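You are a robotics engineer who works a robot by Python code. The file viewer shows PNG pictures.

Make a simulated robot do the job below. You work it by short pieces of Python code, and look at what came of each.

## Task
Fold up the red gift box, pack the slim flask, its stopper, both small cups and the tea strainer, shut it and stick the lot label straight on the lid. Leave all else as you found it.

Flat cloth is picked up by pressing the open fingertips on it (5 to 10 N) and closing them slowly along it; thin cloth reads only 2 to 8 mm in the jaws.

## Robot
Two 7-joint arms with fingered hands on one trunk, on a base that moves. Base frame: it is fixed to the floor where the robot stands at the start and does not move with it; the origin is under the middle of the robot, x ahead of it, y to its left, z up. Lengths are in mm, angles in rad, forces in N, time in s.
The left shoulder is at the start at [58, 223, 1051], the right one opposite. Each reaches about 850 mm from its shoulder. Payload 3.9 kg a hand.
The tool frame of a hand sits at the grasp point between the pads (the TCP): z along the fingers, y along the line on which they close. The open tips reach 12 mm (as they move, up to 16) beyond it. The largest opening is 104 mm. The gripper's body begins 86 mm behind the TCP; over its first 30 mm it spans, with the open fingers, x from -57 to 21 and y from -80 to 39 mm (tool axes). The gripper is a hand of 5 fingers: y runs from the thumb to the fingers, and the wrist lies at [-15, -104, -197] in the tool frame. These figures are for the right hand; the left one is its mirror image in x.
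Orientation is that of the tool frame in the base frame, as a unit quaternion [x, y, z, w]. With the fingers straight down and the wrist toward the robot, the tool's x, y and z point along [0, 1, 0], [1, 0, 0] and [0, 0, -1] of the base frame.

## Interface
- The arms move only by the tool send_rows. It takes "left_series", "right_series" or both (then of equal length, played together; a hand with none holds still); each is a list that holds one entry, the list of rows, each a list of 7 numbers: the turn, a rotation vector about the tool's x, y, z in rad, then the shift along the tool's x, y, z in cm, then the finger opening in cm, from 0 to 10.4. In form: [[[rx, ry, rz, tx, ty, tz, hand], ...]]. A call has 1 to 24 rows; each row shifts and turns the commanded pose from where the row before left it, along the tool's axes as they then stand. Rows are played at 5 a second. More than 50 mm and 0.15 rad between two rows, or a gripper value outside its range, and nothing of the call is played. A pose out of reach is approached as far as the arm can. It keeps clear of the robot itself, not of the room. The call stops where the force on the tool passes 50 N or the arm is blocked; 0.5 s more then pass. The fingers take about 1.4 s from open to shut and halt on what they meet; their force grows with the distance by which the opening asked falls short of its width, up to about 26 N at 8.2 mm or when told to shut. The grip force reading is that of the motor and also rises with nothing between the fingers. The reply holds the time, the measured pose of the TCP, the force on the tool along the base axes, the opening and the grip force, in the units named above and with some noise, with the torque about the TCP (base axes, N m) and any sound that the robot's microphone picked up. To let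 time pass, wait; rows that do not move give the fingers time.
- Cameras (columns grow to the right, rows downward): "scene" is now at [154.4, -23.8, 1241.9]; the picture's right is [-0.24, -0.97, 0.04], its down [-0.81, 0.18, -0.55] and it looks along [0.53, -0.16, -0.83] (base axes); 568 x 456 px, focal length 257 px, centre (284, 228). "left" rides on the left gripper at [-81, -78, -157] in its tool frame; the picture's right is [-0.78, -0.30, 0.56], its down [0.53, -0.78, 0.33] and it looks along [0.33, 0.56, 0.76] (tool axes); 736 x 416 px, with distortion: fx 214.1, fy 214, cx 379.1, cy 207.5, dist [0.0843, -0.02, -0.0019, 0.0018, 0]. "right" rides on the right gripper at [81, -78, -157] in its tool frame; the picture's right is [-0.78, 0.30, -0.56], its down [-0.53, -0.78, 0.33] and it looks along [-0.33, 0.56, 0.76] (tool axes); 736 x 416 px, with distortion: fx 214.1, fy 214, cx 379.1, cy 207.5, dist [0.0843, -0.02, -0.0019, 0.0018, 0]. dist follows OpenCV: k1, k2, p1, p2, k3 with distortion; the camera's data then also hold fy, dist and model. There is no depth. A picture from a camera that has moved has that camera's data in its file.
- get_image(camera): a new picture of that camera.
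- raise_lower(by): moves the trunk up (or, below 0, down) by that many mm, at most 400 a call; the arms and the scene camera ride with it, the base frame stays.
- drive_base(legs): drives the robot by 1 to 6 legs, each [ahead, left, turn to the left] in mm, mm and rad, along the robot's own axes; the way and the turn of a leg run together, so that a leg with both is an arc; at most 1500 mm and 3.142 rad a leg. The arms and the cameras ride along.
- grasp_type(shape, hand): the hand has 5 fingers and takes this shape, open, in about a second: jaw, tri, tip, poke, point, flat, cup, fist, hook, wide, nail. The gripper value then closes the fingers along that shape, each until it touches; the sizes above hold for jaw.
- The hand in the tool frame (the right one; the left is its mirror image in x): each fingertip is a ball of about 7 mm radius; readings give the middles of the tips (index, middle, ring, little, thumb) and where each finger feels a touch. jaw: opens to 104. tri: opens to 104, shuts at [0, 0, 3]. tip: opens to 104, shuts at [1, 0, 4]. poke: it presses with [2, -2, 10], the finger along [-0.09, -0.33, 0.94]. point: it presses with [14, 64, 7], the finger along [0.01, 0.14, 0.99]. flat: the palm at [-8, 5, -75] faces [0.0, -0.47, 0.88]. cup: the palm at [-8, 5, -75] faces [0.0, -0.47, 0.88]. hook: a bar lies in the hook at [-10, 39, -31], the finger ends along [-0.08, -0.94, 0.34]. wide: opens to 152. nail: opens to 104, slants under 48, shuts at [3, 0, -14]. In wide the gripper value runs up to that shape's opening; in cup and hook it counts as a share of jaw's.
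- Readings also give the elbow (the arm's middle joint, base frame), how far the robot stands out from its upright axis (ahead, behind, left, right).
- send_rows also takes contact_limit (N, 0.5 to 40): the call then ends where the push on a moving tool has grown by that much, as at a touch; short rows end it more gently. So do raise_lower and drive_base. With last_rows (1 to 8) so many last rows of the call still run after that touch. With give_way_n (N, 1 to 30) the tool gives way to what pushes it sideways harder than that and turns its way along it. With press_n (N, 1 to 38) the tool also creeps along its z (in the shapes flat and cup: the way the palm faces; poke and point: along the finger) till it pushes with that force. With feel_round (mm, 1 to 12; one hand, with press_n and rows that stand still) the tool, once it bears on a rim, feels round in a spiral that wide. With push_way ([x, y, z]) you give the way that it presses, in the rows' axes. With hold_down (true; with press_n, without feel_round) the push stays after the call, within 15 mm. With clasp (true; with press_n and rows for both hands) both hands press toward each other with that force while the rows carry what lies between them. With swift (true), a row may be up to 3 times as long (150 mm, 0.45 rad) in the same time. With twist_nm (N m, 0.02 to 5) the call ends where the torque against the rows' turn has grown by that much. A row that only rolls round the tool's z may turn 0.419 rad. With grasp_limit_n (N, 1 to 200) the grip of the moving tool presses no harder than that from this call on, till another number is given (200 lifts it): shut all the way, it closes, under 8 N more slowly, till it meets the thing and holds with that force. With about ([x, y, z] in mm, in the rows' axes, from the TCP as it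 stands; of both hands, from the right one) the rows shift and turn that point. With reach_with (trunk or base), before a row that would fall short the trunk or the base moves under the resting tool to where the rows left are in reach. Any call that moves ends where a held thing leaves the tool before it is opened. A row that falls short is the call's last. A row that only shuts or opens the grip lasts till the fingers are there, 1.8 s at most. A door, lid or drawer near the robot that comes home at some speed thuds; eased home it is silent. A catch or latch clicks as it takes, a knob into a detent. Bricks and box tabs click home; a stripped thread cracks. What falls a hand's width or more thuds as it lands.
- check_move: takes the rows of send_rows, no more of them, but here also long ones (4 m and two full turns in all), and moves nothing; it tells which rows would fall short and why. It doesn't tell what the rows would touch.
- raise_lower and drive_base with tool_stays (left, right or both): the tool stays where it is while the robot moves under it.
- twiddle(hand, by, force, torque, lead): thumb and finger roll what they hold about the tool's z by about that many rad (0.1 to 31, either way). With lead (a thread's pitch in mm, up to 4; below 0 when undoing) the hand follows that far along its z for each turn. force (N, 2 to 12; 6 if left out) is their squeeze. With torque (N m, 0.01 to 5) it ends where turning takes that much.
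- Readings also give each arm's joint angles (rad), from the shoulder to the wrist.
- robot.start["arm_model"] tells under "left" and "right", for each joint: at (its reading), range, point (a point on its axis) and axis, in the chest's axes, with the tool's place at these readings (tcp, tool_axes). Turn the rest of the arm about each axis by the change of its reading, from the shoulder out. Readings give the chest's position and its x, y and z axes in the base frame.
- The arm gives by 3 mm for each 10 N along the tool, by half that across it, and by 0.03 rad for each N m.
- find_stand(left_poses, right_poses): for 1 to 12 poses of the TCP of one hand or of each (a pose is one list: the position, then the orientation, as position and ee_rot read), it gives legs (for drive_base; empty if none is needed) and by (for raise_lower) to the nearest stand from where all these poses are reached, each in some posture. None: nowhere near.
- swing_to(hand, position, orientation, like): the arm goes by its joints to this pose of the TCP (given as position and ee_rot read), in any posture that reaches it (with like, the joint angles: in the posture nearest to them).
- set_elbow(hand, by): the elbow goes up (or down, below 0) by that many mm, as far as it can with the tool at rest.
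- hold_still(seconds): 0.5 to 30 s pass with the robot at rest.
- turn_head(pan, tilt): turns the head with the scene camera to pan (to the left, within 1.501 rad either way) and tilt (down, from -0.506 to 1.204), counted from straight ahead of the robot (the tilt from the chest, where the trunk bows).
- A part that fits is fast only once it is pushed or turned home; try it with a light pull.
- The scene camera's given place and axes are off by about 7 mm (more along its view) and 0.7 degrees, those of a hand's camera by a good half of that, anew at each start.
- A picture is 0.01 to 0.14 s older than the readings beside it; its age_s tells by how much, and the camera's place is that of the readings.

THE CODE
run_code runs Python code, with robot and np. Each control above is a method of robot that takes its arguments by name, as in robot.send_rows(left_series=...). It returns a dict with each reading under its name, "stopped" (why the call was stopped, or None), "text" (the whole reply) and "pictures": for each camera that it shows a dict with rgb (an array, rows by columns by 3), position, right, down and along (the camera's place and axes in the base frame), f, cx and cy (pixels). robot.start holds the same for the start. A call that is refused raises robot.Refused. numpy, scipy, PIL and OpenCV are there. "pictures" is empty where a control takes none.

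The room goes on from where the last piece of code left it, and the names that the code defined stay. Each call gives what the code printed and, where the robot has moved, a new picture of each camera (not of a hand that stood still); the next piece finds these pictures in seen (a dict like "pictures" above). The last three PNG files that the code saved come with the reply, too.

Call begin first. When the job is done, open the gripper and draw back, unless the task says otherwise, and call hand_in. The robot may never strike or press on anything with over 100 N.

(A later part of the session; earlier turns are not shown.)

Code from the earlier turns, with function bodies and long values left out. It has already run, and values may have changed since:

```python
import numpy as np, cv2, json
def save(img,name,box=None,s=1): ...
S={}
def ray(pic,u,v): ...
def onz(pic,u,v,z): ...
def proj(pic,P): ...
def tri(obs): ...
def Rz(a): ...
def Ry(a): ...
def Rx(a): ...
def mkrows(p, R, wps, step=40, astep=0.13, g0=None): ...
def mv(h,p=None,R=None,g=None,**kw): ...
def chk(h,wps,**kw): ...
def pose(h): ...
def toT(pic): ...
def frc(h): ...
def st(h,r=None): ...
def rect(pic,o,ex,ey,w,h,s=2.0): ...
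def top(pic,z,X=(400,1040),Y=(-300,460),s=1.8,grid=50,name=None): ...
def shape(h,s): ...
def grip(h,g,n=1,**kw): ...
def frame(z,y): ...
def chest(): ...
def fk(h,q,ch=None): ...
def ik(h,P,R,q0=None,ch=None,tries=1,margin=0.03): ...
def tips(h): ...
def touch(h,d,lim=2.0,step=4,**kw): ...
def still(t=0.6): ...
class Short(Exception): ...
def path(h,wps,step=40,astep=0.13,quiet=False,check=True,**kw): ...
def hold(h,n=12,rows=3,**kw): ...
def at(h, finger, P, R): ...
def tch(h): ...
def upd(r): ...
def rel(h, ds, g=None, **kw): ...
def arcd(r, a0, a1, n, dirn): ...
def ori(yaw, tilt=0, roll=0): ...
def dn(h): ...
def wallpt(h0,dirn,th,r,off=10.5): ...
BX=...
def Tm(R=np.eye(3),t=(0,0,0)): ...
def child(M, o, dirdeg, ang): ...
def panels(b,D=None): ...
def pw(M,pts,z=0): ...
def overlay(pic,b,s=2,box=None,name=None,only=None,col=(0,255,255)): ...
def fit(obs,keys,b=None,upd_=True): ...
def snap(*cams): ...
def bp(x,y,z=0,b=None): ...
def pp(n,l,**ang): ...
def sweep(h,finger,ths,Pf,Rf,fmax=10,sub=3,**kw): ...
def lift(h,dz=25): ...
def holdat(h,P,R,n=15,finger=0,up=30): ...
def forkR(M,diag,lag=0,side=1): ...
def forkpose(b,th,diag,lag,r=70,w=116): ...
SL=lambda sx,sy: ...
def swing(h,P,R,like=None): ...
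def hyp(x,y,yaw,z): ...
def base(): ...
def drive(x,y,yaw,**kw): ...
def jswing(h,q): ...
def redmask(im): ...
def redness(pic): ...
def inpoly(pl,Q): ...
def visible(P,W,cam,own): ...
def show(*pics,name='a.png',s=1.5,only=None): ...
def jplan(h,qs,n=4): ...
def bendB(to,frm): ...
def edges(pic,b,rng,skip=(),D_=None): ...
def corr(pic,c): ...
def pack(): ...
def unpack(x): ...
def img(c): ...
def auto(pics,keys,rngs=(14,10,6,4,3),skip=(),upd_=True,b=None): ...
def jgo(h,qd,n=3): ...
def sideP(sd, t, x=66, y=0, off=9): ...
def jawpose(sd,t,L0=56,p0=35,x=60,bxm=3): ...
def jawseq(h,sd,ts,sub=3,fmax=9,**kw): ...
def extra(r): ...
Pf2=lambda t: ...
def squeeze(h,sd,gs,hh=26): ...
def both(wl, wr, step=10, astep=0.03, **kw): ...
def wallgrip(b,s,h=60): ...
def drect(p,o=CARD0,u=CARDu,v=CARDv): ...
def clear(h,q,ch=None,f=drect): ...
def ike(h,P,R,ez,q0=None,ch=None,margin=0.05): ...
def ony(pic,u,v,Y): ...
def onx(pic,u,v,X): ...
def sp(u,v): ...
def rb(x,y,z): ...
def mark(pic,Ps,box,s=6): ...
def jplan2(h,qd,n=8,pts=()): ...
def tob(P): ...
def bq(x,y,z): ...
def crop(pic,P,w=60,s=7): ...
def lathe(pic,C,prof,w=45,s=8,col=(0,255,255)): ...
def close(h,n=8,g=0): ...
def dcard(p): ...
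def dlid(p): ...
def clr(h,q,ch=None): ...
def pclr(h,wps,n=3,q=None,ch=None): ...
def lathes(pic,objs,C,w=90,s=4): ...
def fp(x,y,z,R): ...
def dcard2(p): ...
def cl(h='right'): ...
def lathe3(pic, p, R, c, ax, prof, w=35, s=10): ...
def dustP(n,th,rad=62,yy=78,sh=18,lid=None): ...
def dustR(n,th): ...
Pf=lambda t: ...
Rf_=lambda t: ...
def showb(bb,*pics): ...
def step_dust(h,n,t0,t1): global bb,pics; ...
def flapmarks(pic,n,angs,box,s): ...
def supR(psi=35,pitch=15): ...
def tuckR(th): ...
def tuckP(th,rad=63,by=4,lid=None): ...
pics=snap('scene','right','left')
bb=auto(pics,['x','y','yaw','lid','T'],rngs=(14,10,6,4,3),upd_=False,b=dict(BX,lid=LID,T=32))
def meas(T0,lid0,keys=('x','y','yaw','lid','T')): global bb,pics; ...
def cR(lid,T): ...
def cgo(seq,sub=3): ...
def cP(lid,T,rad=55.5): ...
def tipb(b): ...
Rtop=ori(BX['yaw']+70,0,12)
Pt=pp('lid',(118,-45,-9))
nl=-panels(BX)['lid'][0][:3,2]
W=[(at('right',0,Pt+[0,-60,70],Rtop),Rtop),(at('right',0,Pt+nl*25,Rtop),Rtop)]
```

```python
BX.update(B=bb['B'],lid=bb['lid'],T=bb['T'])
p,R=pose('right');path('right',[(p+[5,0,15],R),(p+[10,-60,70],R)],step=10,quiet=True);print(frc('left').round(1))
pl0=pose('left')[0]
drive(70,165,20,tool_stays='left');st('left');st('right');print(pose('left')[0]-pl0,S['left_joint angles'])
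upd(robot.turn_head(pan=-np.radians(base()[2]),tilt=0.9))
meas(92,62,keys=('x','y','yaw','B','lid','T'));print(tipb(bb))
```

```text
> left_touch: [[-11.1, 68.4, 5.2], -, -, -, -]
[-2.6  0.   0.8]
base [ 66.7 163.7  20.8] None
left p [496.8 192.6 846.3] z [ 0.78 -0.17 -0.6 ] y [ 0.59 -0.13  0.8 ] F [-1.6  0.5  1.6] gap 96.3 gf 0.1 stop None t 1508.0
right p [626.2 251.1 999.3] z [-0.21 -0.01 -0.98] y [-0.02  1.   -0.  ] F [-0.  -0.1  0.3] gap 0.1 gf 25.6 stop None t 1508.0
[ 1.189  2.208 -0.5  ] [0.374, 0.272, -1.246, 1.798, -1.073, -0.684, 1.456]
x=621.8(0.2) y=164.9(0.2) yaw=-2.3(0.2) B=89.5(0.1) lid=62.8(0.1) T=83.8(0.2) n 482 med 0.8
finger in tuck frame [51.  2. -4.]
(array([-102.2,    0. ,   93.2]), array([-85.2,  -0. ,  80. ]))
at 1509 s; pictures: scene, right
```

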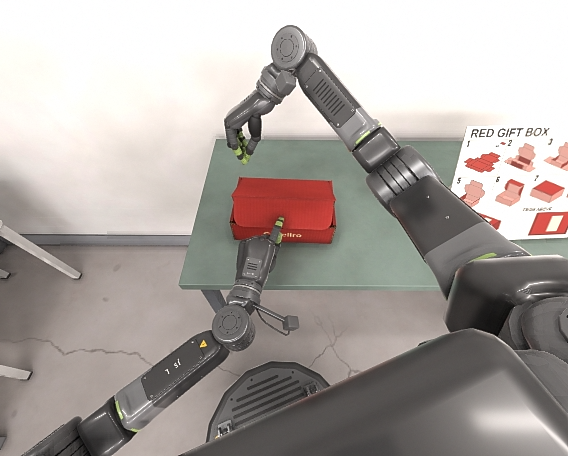

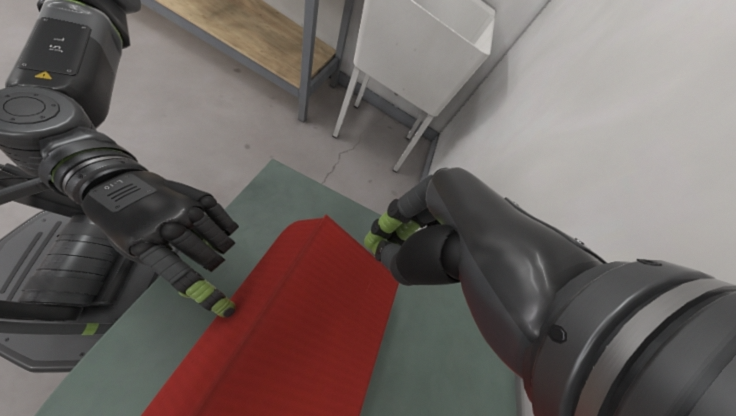

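```python
BX.update(B=bb['B'],lid=bb['lid'],T=bb['T'])
Rb=ori(BX['yaw']+80,5,0)
Pb=bp(97,2,66)
W=[(at('right',0,Pb+[8,0,110],Rb),Rb),(at('right',0,Pb+[8,0,30],Rb),Rb),(at('right',0,Pb+[4,0,0],Rb),Rb)];pclr('right',W,1)
path('right',W[:2],step=20,quiet=True);path('right',W[2:],step=6,contact_limit=2.5);print(tob(tips('right')).round(0).tolist(),S['right_joint angles'])
path('right',[(at('right',0,bp(90,2,66),Rb),Rb)],step=3);still(0.5);print(tch('right'),frc('right').round(1),frc('left').round(1))
meas(86,62,keys=('x','y','yaw','B','lid','T'));print(tipb(bb))
```

```text
[734. 157. 961.] 0.00 card w312 f257 h312 c356 k348 | box w265 f183 h193 c190 k101 el [465.0, -97.0, 1061.0]
[734. 157. 881.] 0.00 card w295 f249 h295 c347 k355 | box w194 f139 h122 c119 k35 el [451.0, -93.0, 1030.0]
[730. 157. 851.] 0.00 card w293 f247 h293 c345 k357 | box w166 f121 h94 c91 k26 el [445.0, -92.0, 1018.0]
   > left_touch: [[-10.9, 67.1, 5.0], -, -, -, -]
   > left_touch: [[-10.5, 66.3, 4.9], -, -, -, -]
right p [730.  156.5 851.6] z [ 0.02  0.09 -1.  ] y [0.21 0.97 0.09] F [-0.6  0.2 -0.5] gap 0.1 gf 26.8 stop None t 1514.5
[[101.0, 2.0, 67.0], [120.0, -4.0, 67.0], [137.0, -5.0, 71.0], [152.0, -8.0, 83.0], [108.0, -2.0, 69.0]] [0.942, 0.513, -0.557, 0.995, 1.318, -1.237, -0.934]
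   > left_touch: [[-10.8, 66.7, 5.2], -, -, -, -]
   > right_touch: [[15.5, 11.2, -9.6], -, -, -, -]
right p [719.5 157.9 851.9] z [ 0.01  0.08 -1.  ] y [0.21 0.97 0.09] F [0.8 0.  0.7] gap 0.1 gf 26.0 stop None t 1515.7
[[15.9, 10.4, -10.1], None, None, None, None] [ 0.4 -1.1 -0.8] [-2.   0.4  0.9]
x=622.0(0.2) y=165.2(0.2) yaw=-2.1(0.2) B=89.1(0.1) lid=62.7(0.1) T=87.4(0.8) n 469 med 0.9
finger in tuck frame [50.  0. -8.]
(array([-97.6,   0. ,  92.4]), array([-85.2,  -0. ,  80. ]))
at 1516 s; pictures: scene, right, left
```

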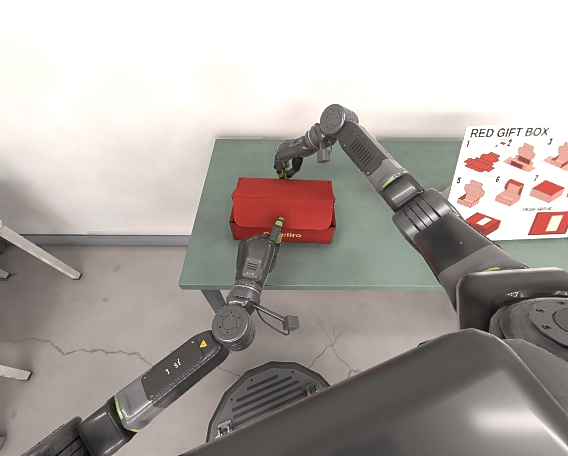

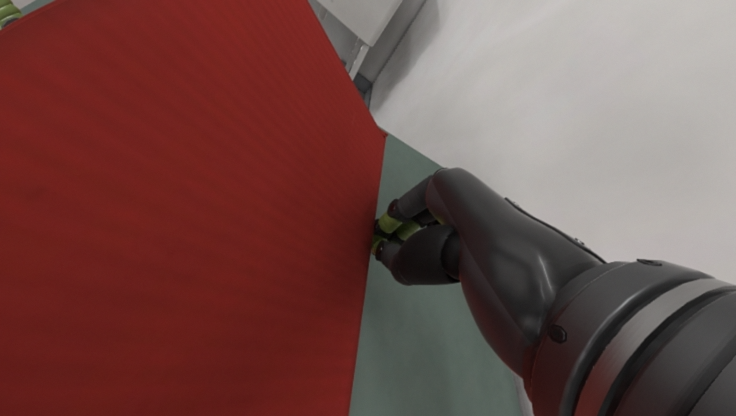

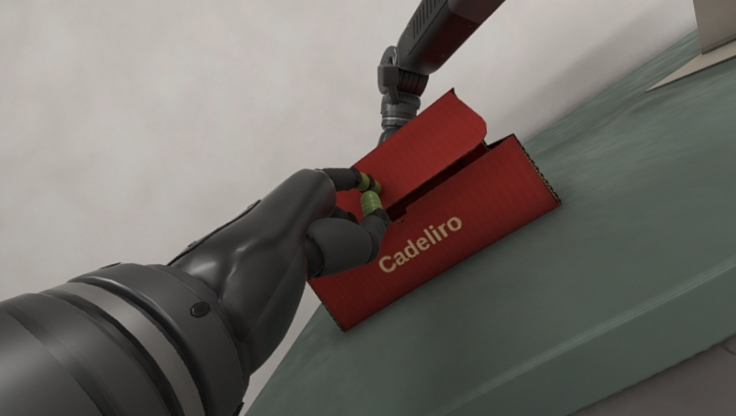

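```python
rel('left',[(3,0,-0.2)]*4);still(0.4);print(frc('right').round(1),frc('left').round(1))
pics=snap('scene','left')
def meas2(T0,lid0,keys=('x','y','yaw','B','lid','T'),cams=('scene','left','right')):
    global pics,bb
    pics=snap(*cams)
    bb=auto(pics,list(keys),rngs=(10,6,4,3),upd_=False,b=dict(BX,lid=lid0,T=T0))
    BX.update(bb)
    M=panels(bb)['T'][0];print('finger in tuck frame',((tips('left')[0]-M[:3,3])@M[:3,:3]).round(0),'tip/wall',tipb(bb))
meas2(100,62);showb(bb,pics[0],pics[1])
```

```text
Traceback (most recent call last):
  File "code211", line 1, in <module>
    rel('left',[(3,0,-0.2)]*4);still(0.4);print(frc('right').round(1),frc('left').round(1))
                               ~~~~~^^^^^
  File "code21", line 12, in still
    r=upd(robot.hold_still(seconds=t)); return r
          ~~~~~~~~~~~~~~~~^^^^^^^^^^^
Refused: 0.4 is not a number from 0.5 to 30
at 1518 s; pictures: scene, left
```

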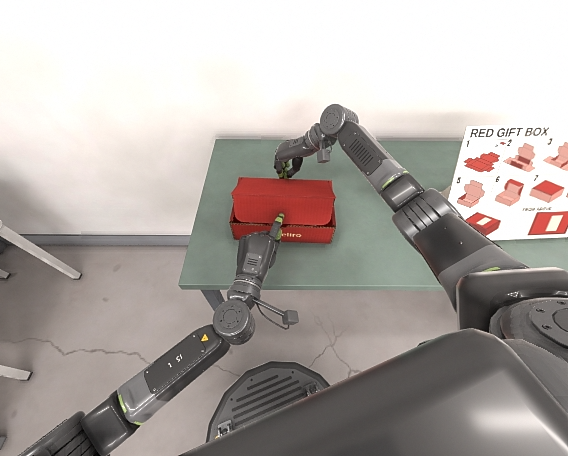

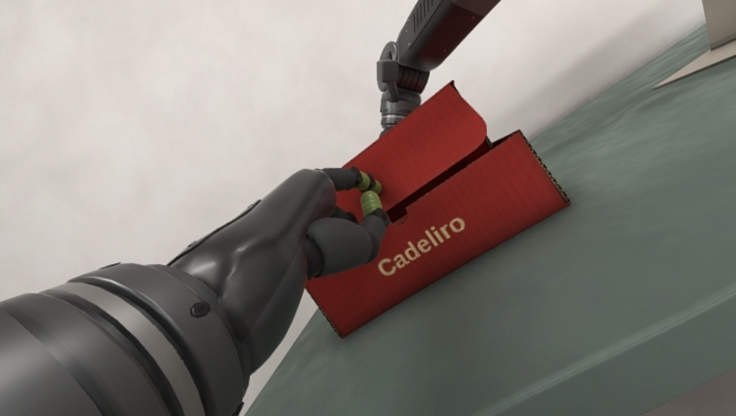

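```python
still(0.5);print(frc('right').round(1),frc('left').round(1))
def meas2(T0,lid0,keys=('x','y','yaw','B','lid','T'),cams=('scene','left','right')):
    global pics,bb
    pics=snap(*cams)
    bb=auto(pics,list(keys),rngs=(10,6,4,3),upd_=False,b=dict(BX,lid=lid0,T=T0))
    BX.update(bb)
    M=panels(bb)['T'][0];print('finger in tuck frame',((tips('left')[0]-M[:3,3])@M[:3,:3]).round(0),'tip/wall',tipb(bb))
meas2(98,62);showb(bb,pics[0],pics[1])
```

```text
[ 1.8  0.2 -0.3] [-2.2 -0.3  1.1]
x=622.8(0.2) y=164.2(0.2) yaw=-2.2(0.2) B=89.2(0.1) lid=61.2(0.1) T=100.5(1.4) n 482 med 0.7
finger in tuck frame [ 50.   3. -11.] tip/wall (array([-82.2,  -0. ,  89. ]), array([-85.2,   0. ,  80. ]))
at 1518 s; pictures: scene, a.png
```

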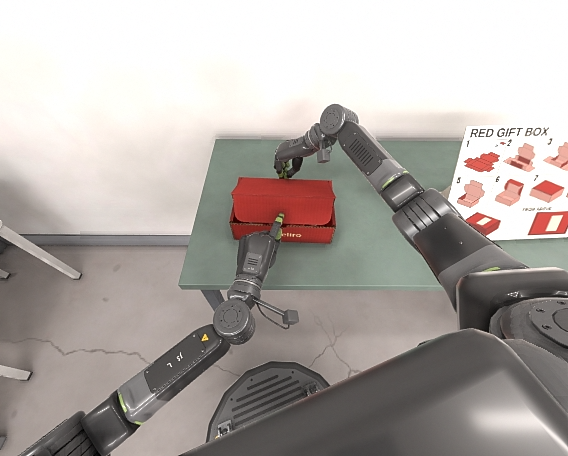

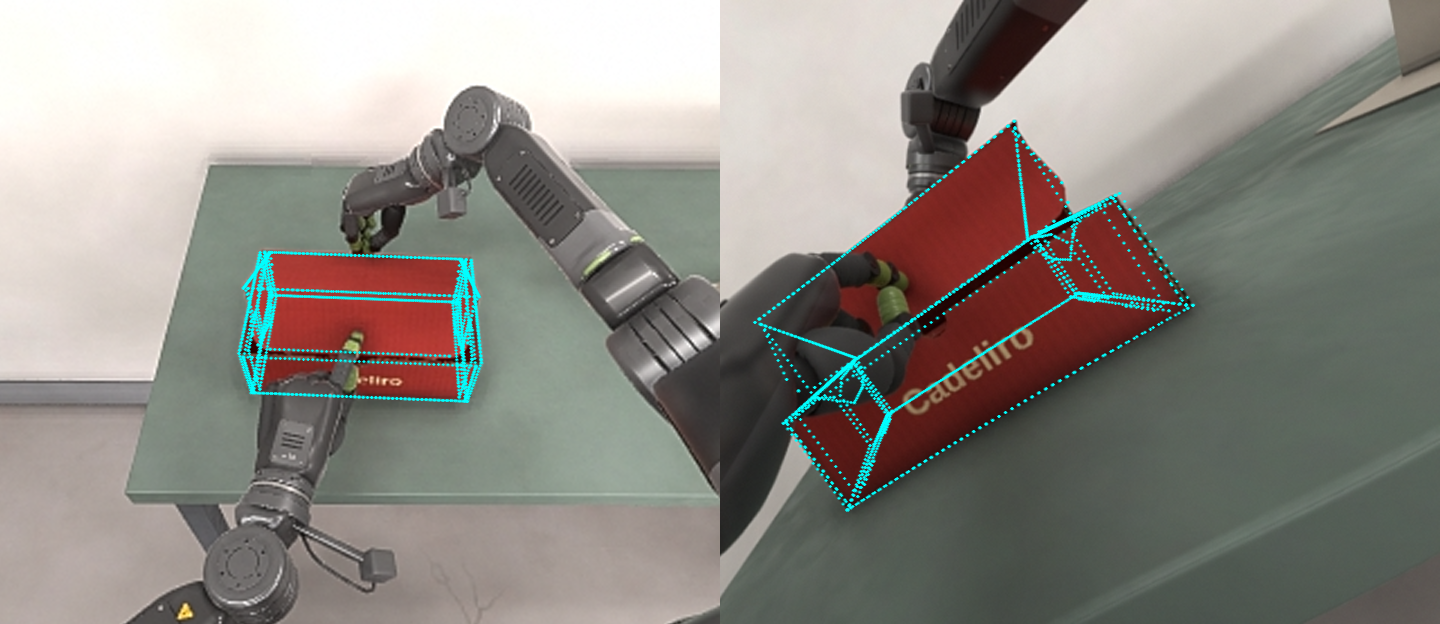

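```python
print(tob(tips('left')[0]))
rel('left',[(1.5,0,0),(1.5,0,-1),(0,0,-3),(0,0,-3),(0,0,-3),(0,0,-3)]);still(0.5);print(frc('right').round(1),frc('left').round(1))
meas2(102,65);showb(bb,pics[0],pics[1])
save(np.hstack([cv2.resize(pics[0]['rgb'][165:255,215:350],None,fx=6,fy=6,interpolation=cv2.INTER_CUBIC),cv2.resize(pics[1]['rgb'][90:270,340:590],None,fx=3,fy=3,interpolation=cv2.INTER_CUBIC)]),'b.png')
```

```text
[-83.605   2.83  115.142]
[ 2.1 -0.1 -0.1] [-3.5 -0.8  1.5]
x=623.5(0.2) y=164.0(0.2) yaw=-2.4(0.2) B=89.8(0.1) lid=64.2(0.1) T=106.7(1.7) n 476 med 0.8
finger in tuck frame [ 50.   2. -10.] tip/wall (array([-75.3,   0. ,  76.9]), array([-85.2,   0. ,  80. ]))
at 1520 s; pictures: scene, left, a.png, b.png
```

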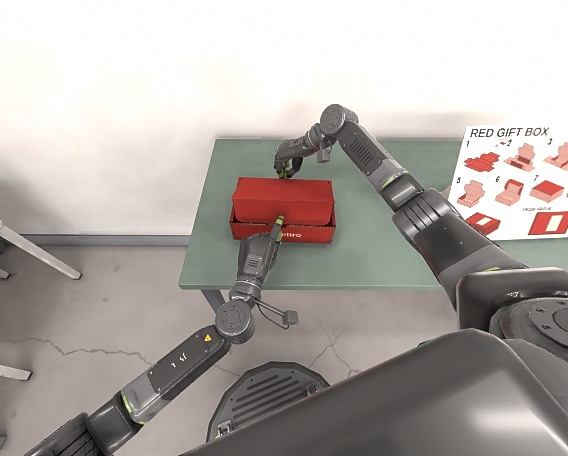

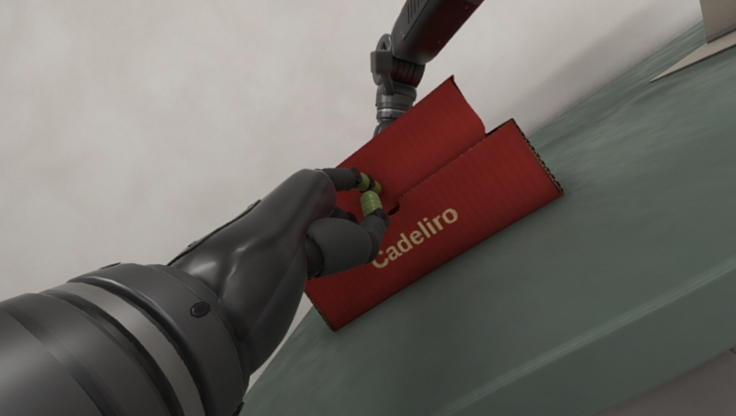

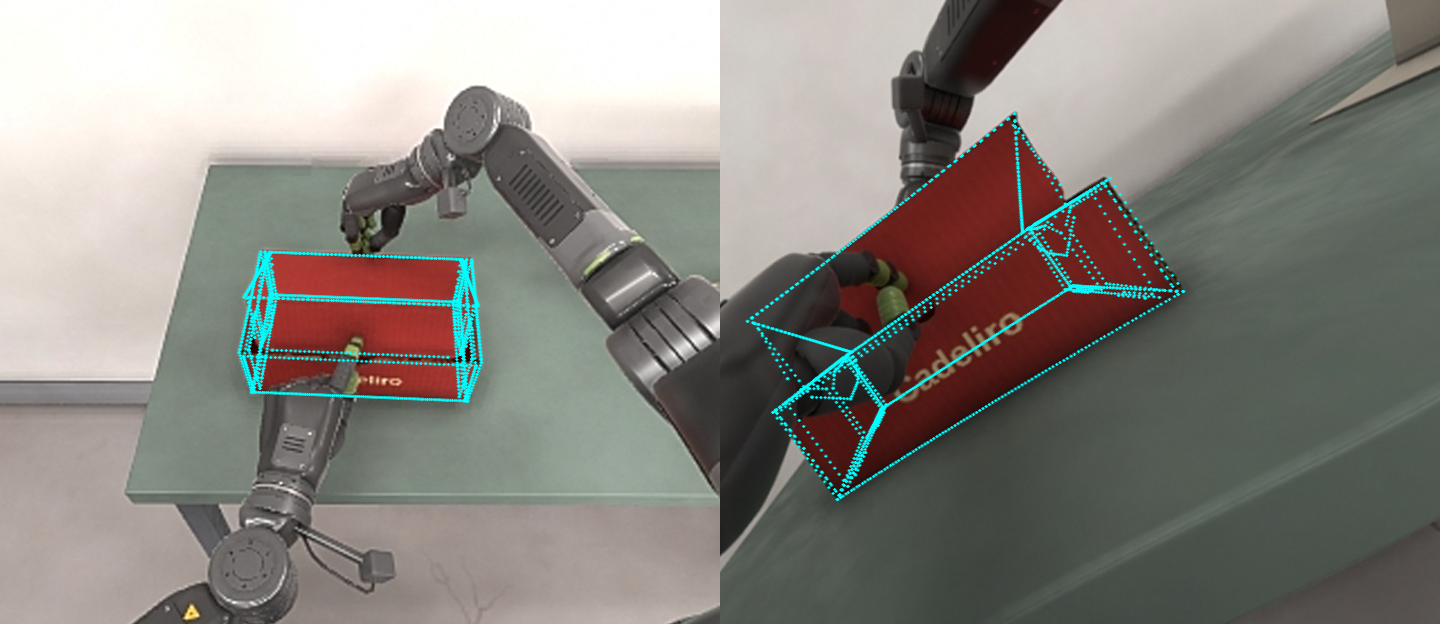

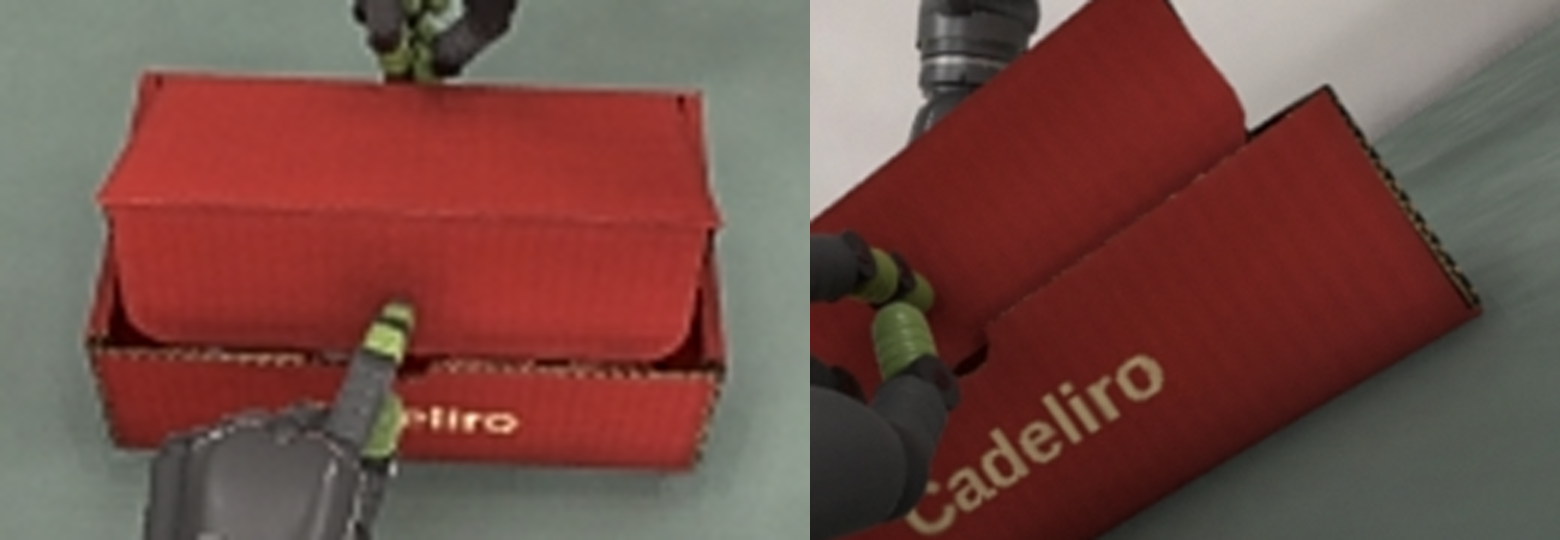

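```python
rel('left',[(-1,0,-3),(-1,0,-3),(-1,0,-3),(-0.5,0,-2.5)]);still(0.5);print(frc('right').round(1),frc('left').round(1),tob(tips('left')[0]))
meas2(103,68,keys=('x','y','yaw','lid'))
p,R=pose('right');path('right',[(p+[6,0,3],R),(p+[8,0,45],R),(p+[-20,0,100],R)],step=8,quiet=True);print(frc('left').round(1))
meas2(102,68,keys=('x','y','yaw','B','lid','T'));showb(bb,pics[0],pics[2])
```

```text
[ 1.6 -0.6  0.7] [-2.   1.   1.8] [-82.828   4.627  91.143]
x=623.3(0.3) y=164.6(0.2) yaw=-2.4(0.2) lid=68.5(0.1) n 457 med 0.8
finger in tuck frame [50.  4. -9.] tip/wall (array([-79.4,   0. ,  65.8]), array([-85.2,  -0. ,  80. ]))
   > left_touch: [[-9.8, 68.0, 4.7], -, -, -, -]
[-1.4  0.  -0.1]
x=628.0(0.1) y=164.1(0.2) yaw=-2.2(0.1) B=89.0(0.1) lid=67.6(0.1) T=100.1(1.7) n 518 med 0.8
finger in tuck frame [ 58.   4. -11.] tip/wall (array([-82.4,   0. ,  71.3]), array([-85.2,   0. ,  80. ]))
at 1525 s; pictures: scene, right, left, a.png
```

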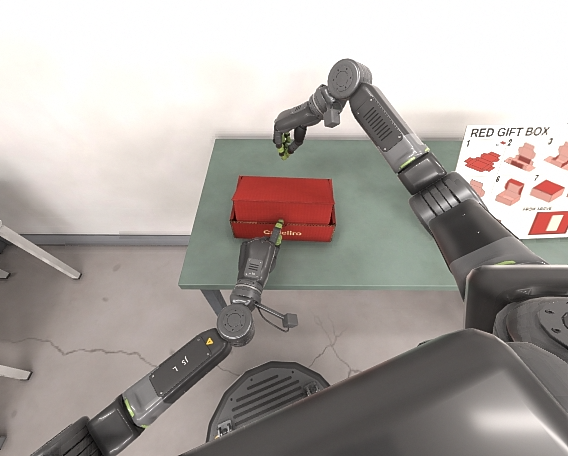

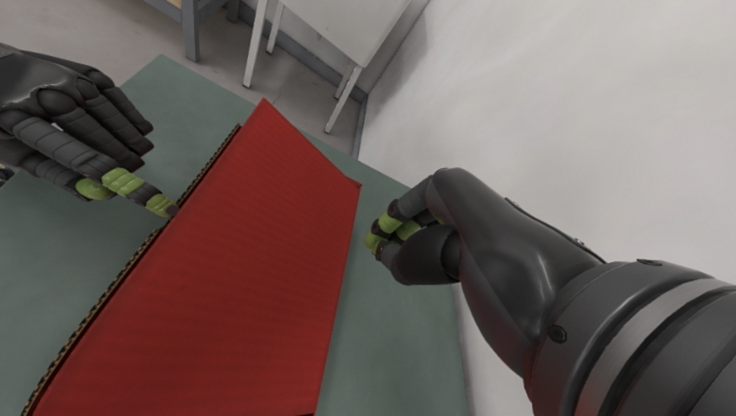

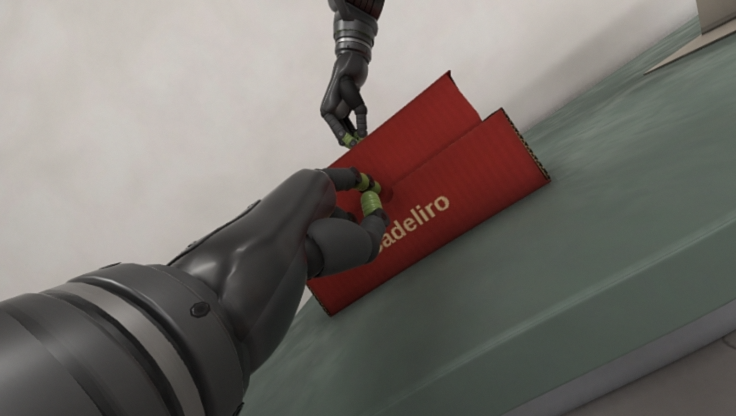

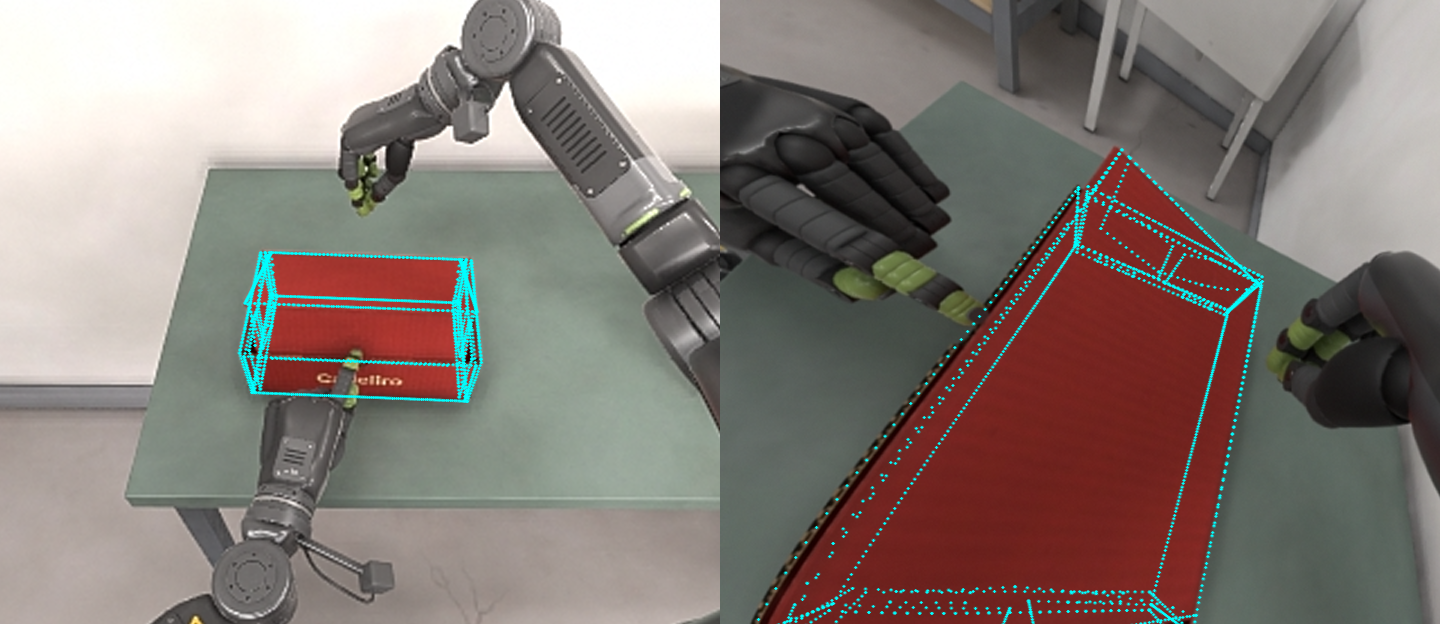

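```python
Rtop=ori(BX['yaw']+75,0,10)
def lidP(l,off=0): return pp('lid',(135,-4,-9-off),lid=l)
W=[(at('right',0,lidP(67.6,40),Rtop),Rtop),(at('right',0,lidP(67.6,12),Rtop),Rtop)]
path('right',W,step=15,quiet=True)
path('right',[(at('right',0,lidP(68.5),Rtop),Rtop)],step=4,quiet=True);still(0.5);print(tch('right'),frc('right').round(1))
p,R=pose('left');path('left',[(p+[-15,0,5],R),(p+[-40,25,40],R)],step=8,quiet=True)
def lgo(ls):
    for l in ls:
        r=path('right',[(at('right',0,lidP(l),Rtop),Rtop)],step=4,quiet=True,check=False,contact_limit=10)
        r2=still(0.5);print(l,tob(tips('right')[0]).round(0),frc('right').round(1),r['stopped'],extra(r),extra(r2))
        if r['stopped']: break
lgo([72,77,82])
meas2(95,81,keys=('x','y','yaw','B','F','lid'));showb(bb,pics[0],pics[1])
```

```text
> left_touch: [[-10.1, 69.4, 5.1], -, -, -, -]
   > left_touch: [[-9.6, 67.0, 6.3], -, -, -, -]
None [ 1.2 -0.3  1.5]
72 [-42.  -6. 132.] [0.7 1.6 3. ] None [] []
77 [-46.  -4. 120.] [-0.2  0.1  1.3] None [] []
82 [-48.  -3. 112.] [-0.  -0.2  1.8] None [] []
x=627.1(0.2) y=163.7(0.2) yaw=-2.5(0.1) B=88.6(0.1) F=87.5(0.2) lid=82.3(0.1) n 445 med 0.6
finger in tuck frame [-20.  27. -54.] tip/wall (array([-81.2,  -0. ,  31.1]), array([-84.,   0.,  80.]))
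at 1537 s; pictures: scene, right, left, a.png
```

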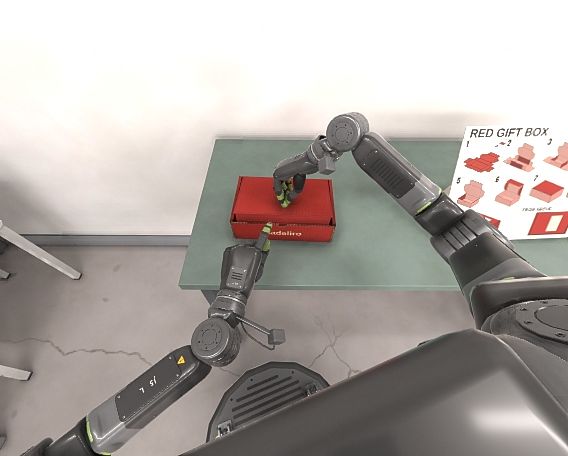

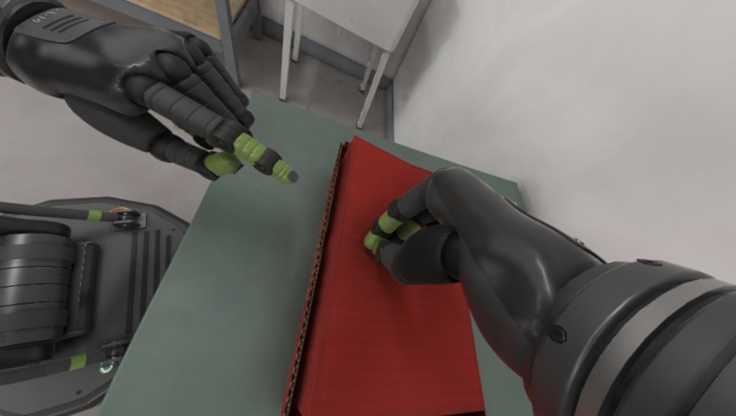

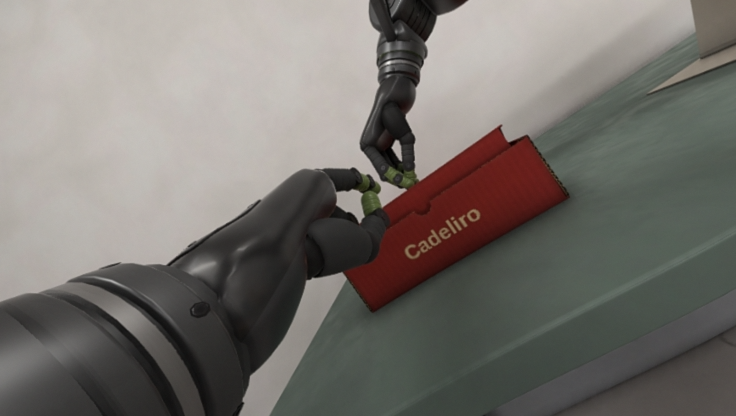

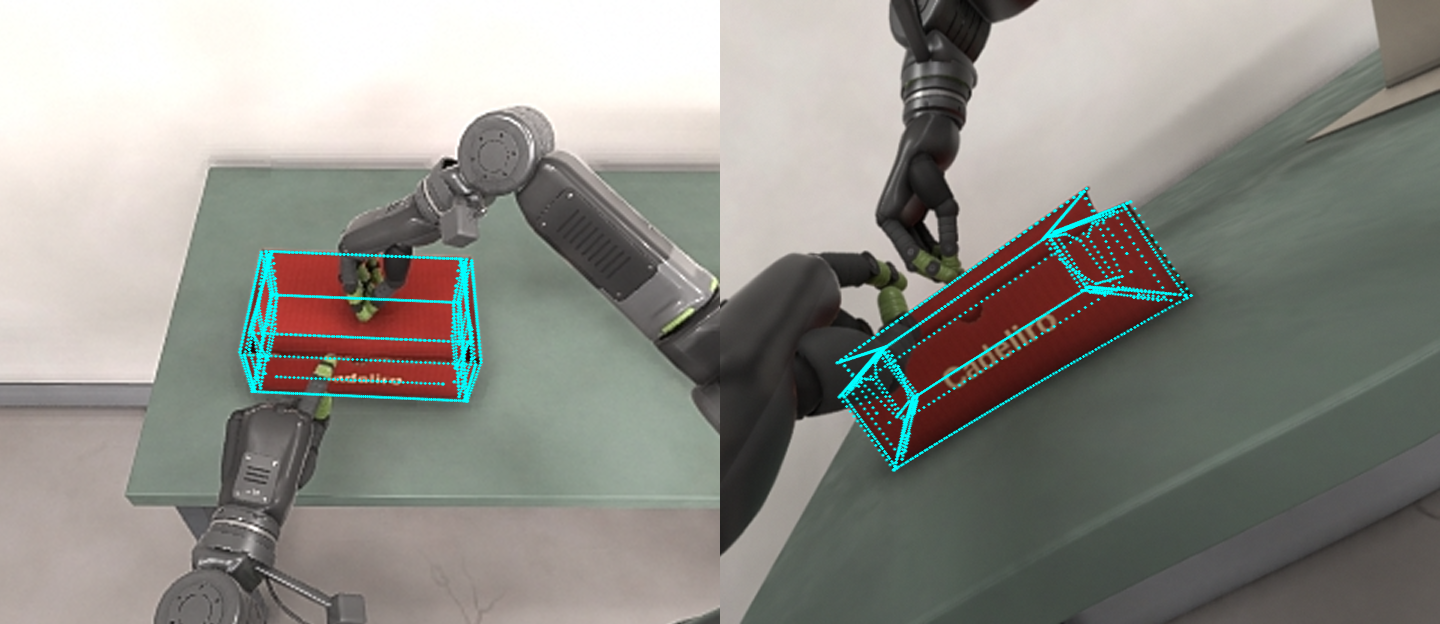

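```python
for dz in(-6,-6,-5,-3,-2,-2,-1.5,-1.5):
    r=rel('right',[(0,0,dz/2)]*2,contact_limit=10);r2=still(0.5)
    F=np.array(S['right_mean force']) if 'right_mean force' in S else frc('right')
    print(tob(tips('right')[:3]).round(0)[:,2],frc('right').round(1),r['stopped'],extra(r),extra(r2))
    if r['stopped'] or frc('right')[2]>7: break
meas2(90,91,keys=('x','y','yaw','B','F','lid'));showb(bb,pics[0],pics[1])
```

```text
[106. 102. 103.] [-0.4 -0.3  1.6] None [] []
[99. 96. 96.] [-0.2 -0.9  1.8] None [] []
[93. 91. 90.] [0.8 0.1 1.5] None [] []
[90. 88. 87.] [-0.3  0.6  2.3] None [] []
[91. 88. 88.] [0.2 2.  4.8] None [] []
[91. 88. 88.] [0.  1.3 7.2] None [] []
x=627.5(0.2) y=163.3(0.2) yaw=-2.4(0.1) B=89.5(0.2) F=87.4(0.2) lid=88.8(0.3) n 459 med 0.6
finger in tuck frame [-44.  28. -52.] tip/wall (array([-81.2,   0. ,  10.1]), array([-84.2,  -0. ,  80. ]))
at 1545 s; pictures: scene, right, a.png
```

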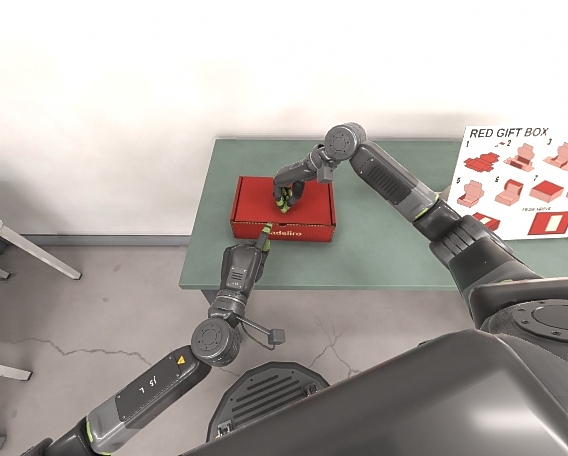

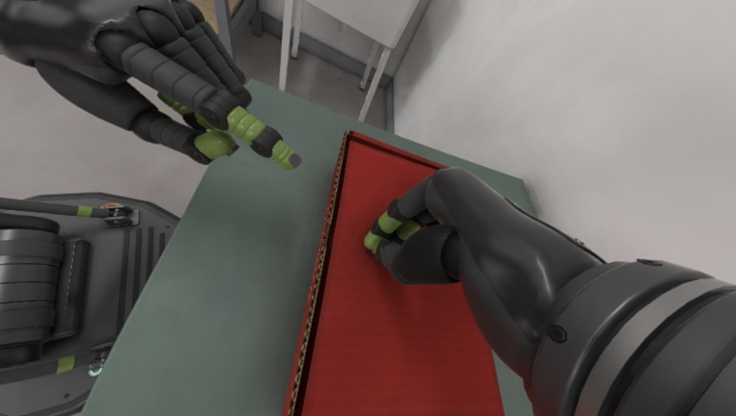

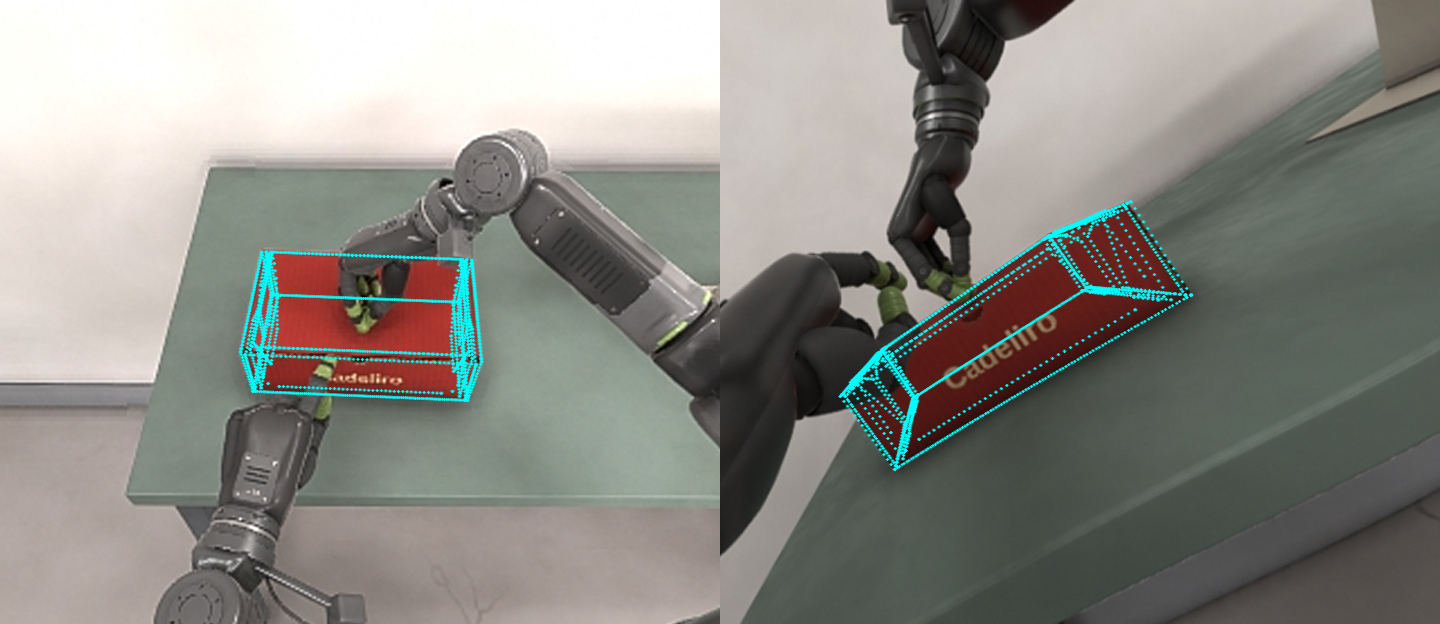

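```python
r=still(8);print(frc('right').round(1),extra(r))
for dz in(2,2,3,5,10):
    r=rel('right',[(0,0,dz/2)]*2);r2=still(0.5);print(tob(tips('right')[:3]).round(0)[:,2],frc('right').round(1),extra(r),extra(r2))
p,R=pose('right');path('right',[(p+[0,0,40],R)],step=10,quiet=True)
still(2)
meas2(90,89,keys=('x','y','yaw','B','F','lid'));showb(bb,pics[0],pics[1])
```

```text
[0.2 1.  6.8] []
[91. 88. 88.] [1.1 1.1 5.8] [] []
[91. 89. 88.] [-0.2  0.6  3.3] [] []
[92. 90. 89.] [-0.9  1.   0.6] [] []
[99. 96. 95.] [ 0.3 -0.3  0. ] [] []
[108. 105. 105.] [ 0.2 -0.3 -0.2] [] []
x=627.4(0.3) y=164.2(0.2) yaw=-2.7(0.2) B=89.0(0.2) F=87.7(0.4) lid=90.5(0.2) n 439 med 0.9
finger in tuck frame [-48.  26. -51.] tip/wall (array([-79.1,  -0. ,   6.7]), array([-83.7,  -0. ,  80. ]))
at 1562 s; pictures: scene, right, a.png
```

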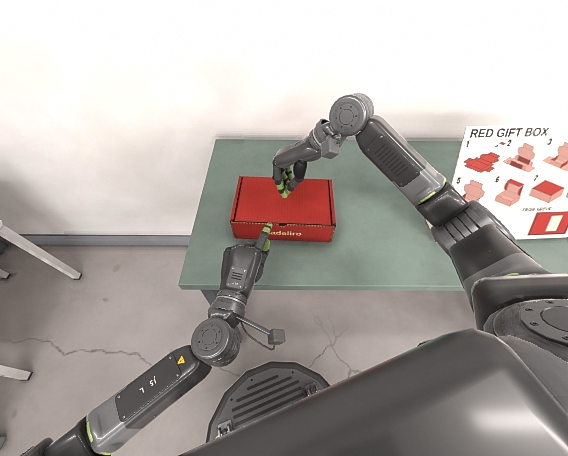

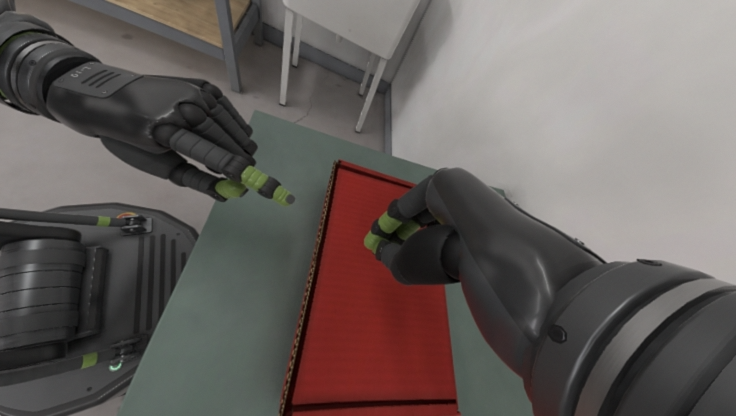

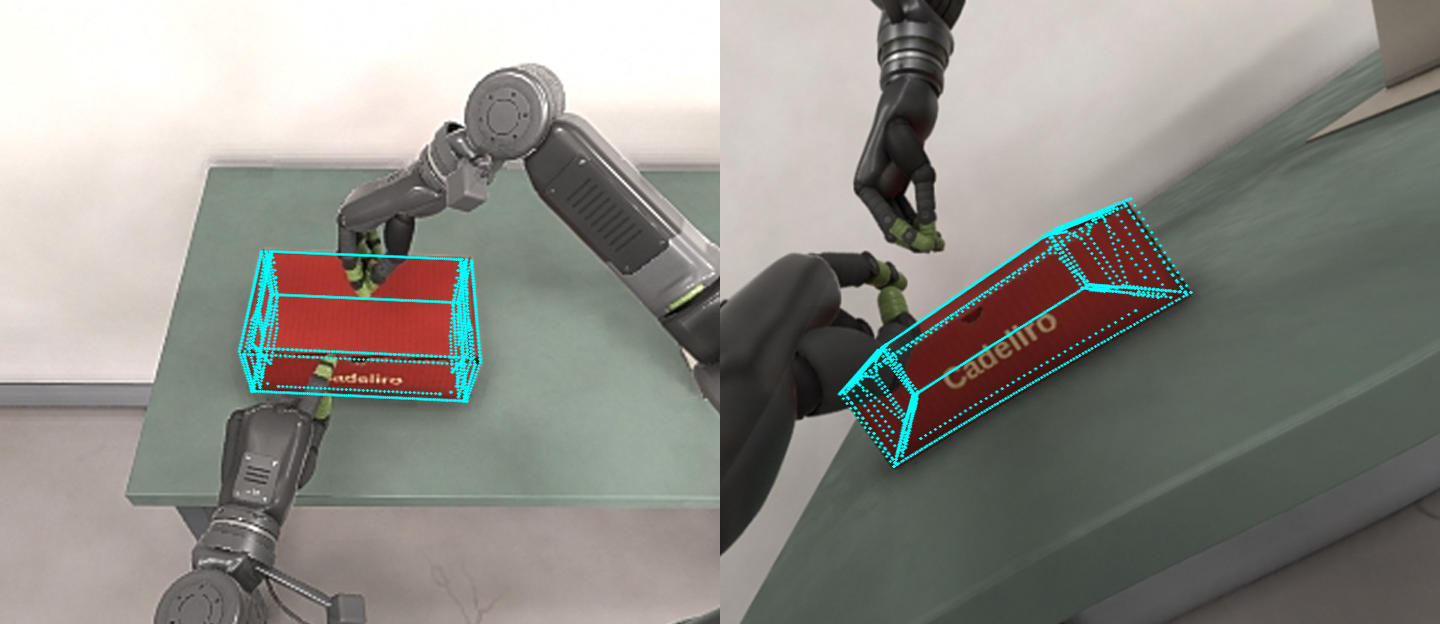

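```python
p,R=pose('left');path('left',[(p+[0,60,90],R)],step=20,quiet=True)
path('left',[(np.array([420,480,1020.]),ori(5,20))],step=25);print(S['left_joint angles'])
path('right',[(np.array([600,60,1020.]),ori(45,10)),(rb(440,-200,1040),ori(20,15))],step=25);print(S['right_joint angles'])
drive(20,165,0);upd(robot.turn_head(pan=0,tilt=0.9));st('left');st('right')
shape('left','jaw');grip('right',6.0)
pics=snap('scene','left','right');auto(pics,['x','y','yaw','B','F','lid'])
save(pics[0]['rgb'],'a.png',box=(210,160,370,270),s=7)
```

```text
left p [ 419.1  481.5 1019.8] z [ 0.34  0.03 -0.94] y [0.93 0.09 0.34] F [ 0.7 -0.2  0.3] gap 0.0 gf 0.0 stop None t 1566.6
[0.997, 1.047, -0.923, 2.409, 0.63, -1.262, 0.988]
right p [ 551.   135.3 1038.4] z [ 0.24  0.09 -0.97] y [0.9  0.34 0.26] F [ 0.1 -0.1 -0.8] gap 0.1 gf 25.7 stop None t 1569.7
[0.822, 0.761, -0.55, 2.396, 0.555, -1.791, 0.902]
base [ 23.4 169.5  -0.3] None
left p [ 463.6  336.2 1020.2] z [ 0.33 -0.09 -0.94] y [ 0.9  -0.25  0.34] F [-0.4  0.6 -0.7] gap 0.0 gf 0.0 stop None t 1572.6
right p [ 462.5  -33.3 1038.3] z [ 0.26 -0.   -0.96] y [ 0.96 -0.01  0.26] F [-0.4  0.  -1.1] gap 0.1 gf 26.0 stop None t 1572.6
x=629.4(0.1) y=164.1(0.2) yaw=-2.1(0.1) B=87.7(0.2) F=86.8(0.2) lid=159.6(9.9) n 712 med 0.9
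at 1575 s; pictures: scene, right, left, a.png
```

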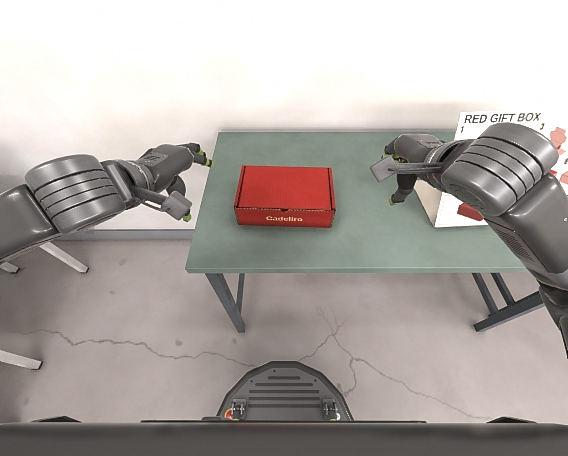

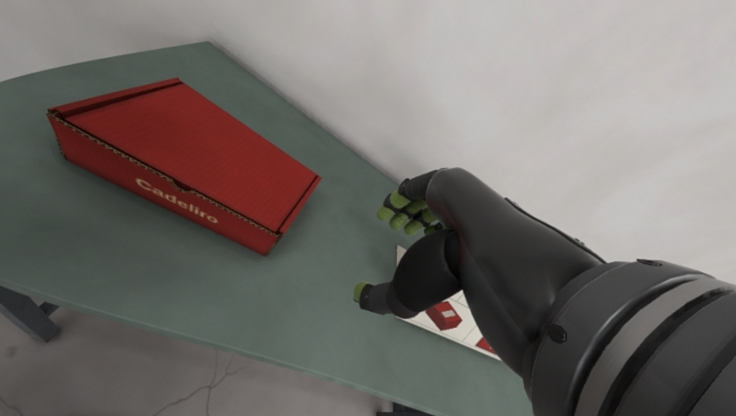

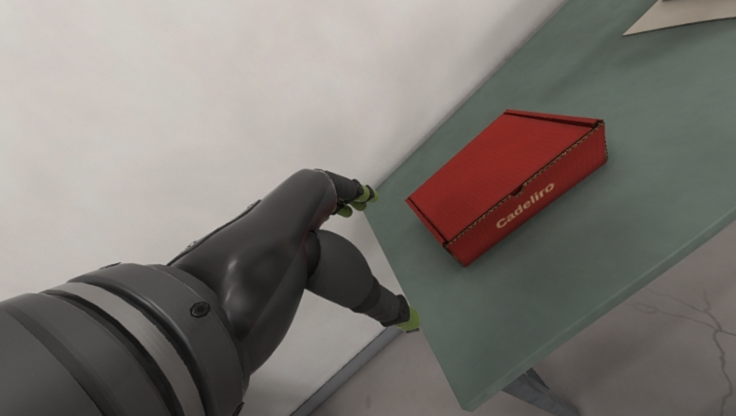

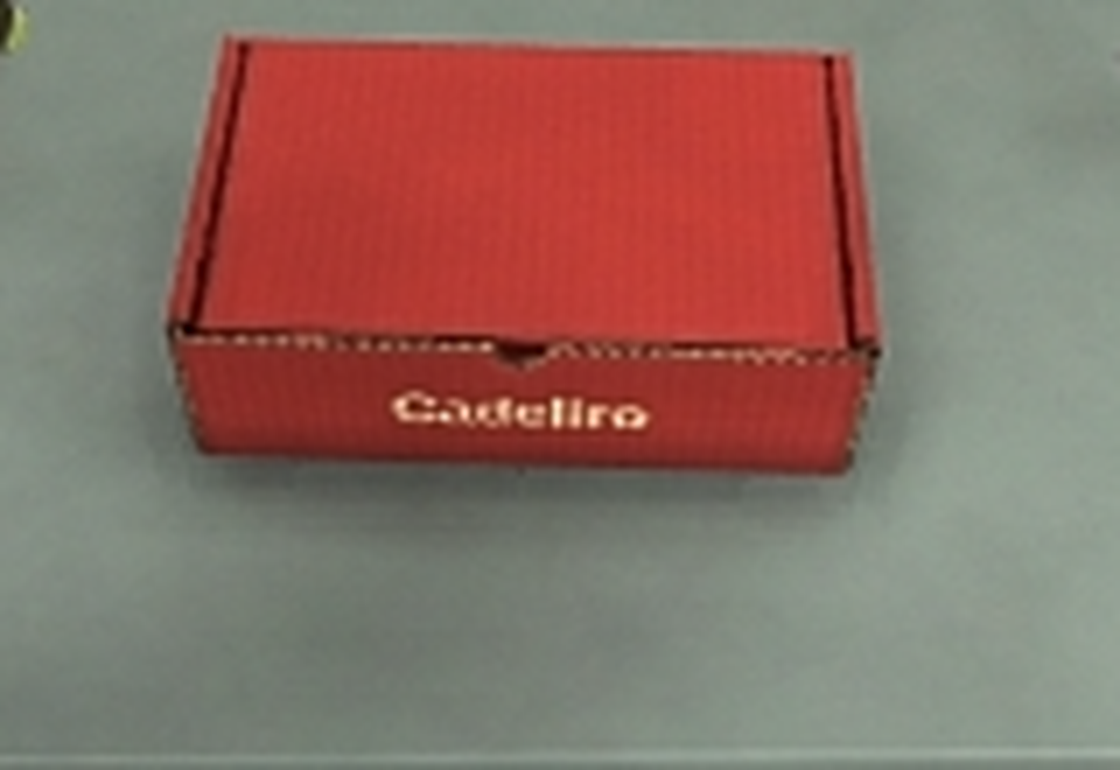

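```python
BX.update(B=88.5,lid=91.3,T=88,F=87.3,x=628,y=164,yaw=-2.3)
drive(20,-600,0)
k0=snap('scene','left','right')
Rl=ori(0,10,0)
W=[(np.array([560,-850,960.]),Rl)];pclr('right',W,2);path('right',W,step=25)
k1=snap('scene','right');save(k1[1]['rgb'],'a.png',s=2)
```

```text
base [  19.2 -596.5   -0.1] None
[ 510. -823.  999.] 0.00 card w394 f394 h281 c321 k182 | box w938 f938 h902 c832 k859 el [211.0, -1046.0, 1012.0]
[ 560. -850.  960.] 0.00 card w348 f348 h249 c264 k166 | box w945 f945 h917 c839 k875 el [212.0, -1041.0, 1008.0]
right p [ 560.9 -849.4  960.3] z [ 0.17 -0.   -0.98] y [ 0.98 -0.    0.17] F [ 0.2  0.3 -1.2] gap 59.2 gf 0.1 stop None t 1580.7
at 1581 s; pictures: scene, right, left, a.png
```

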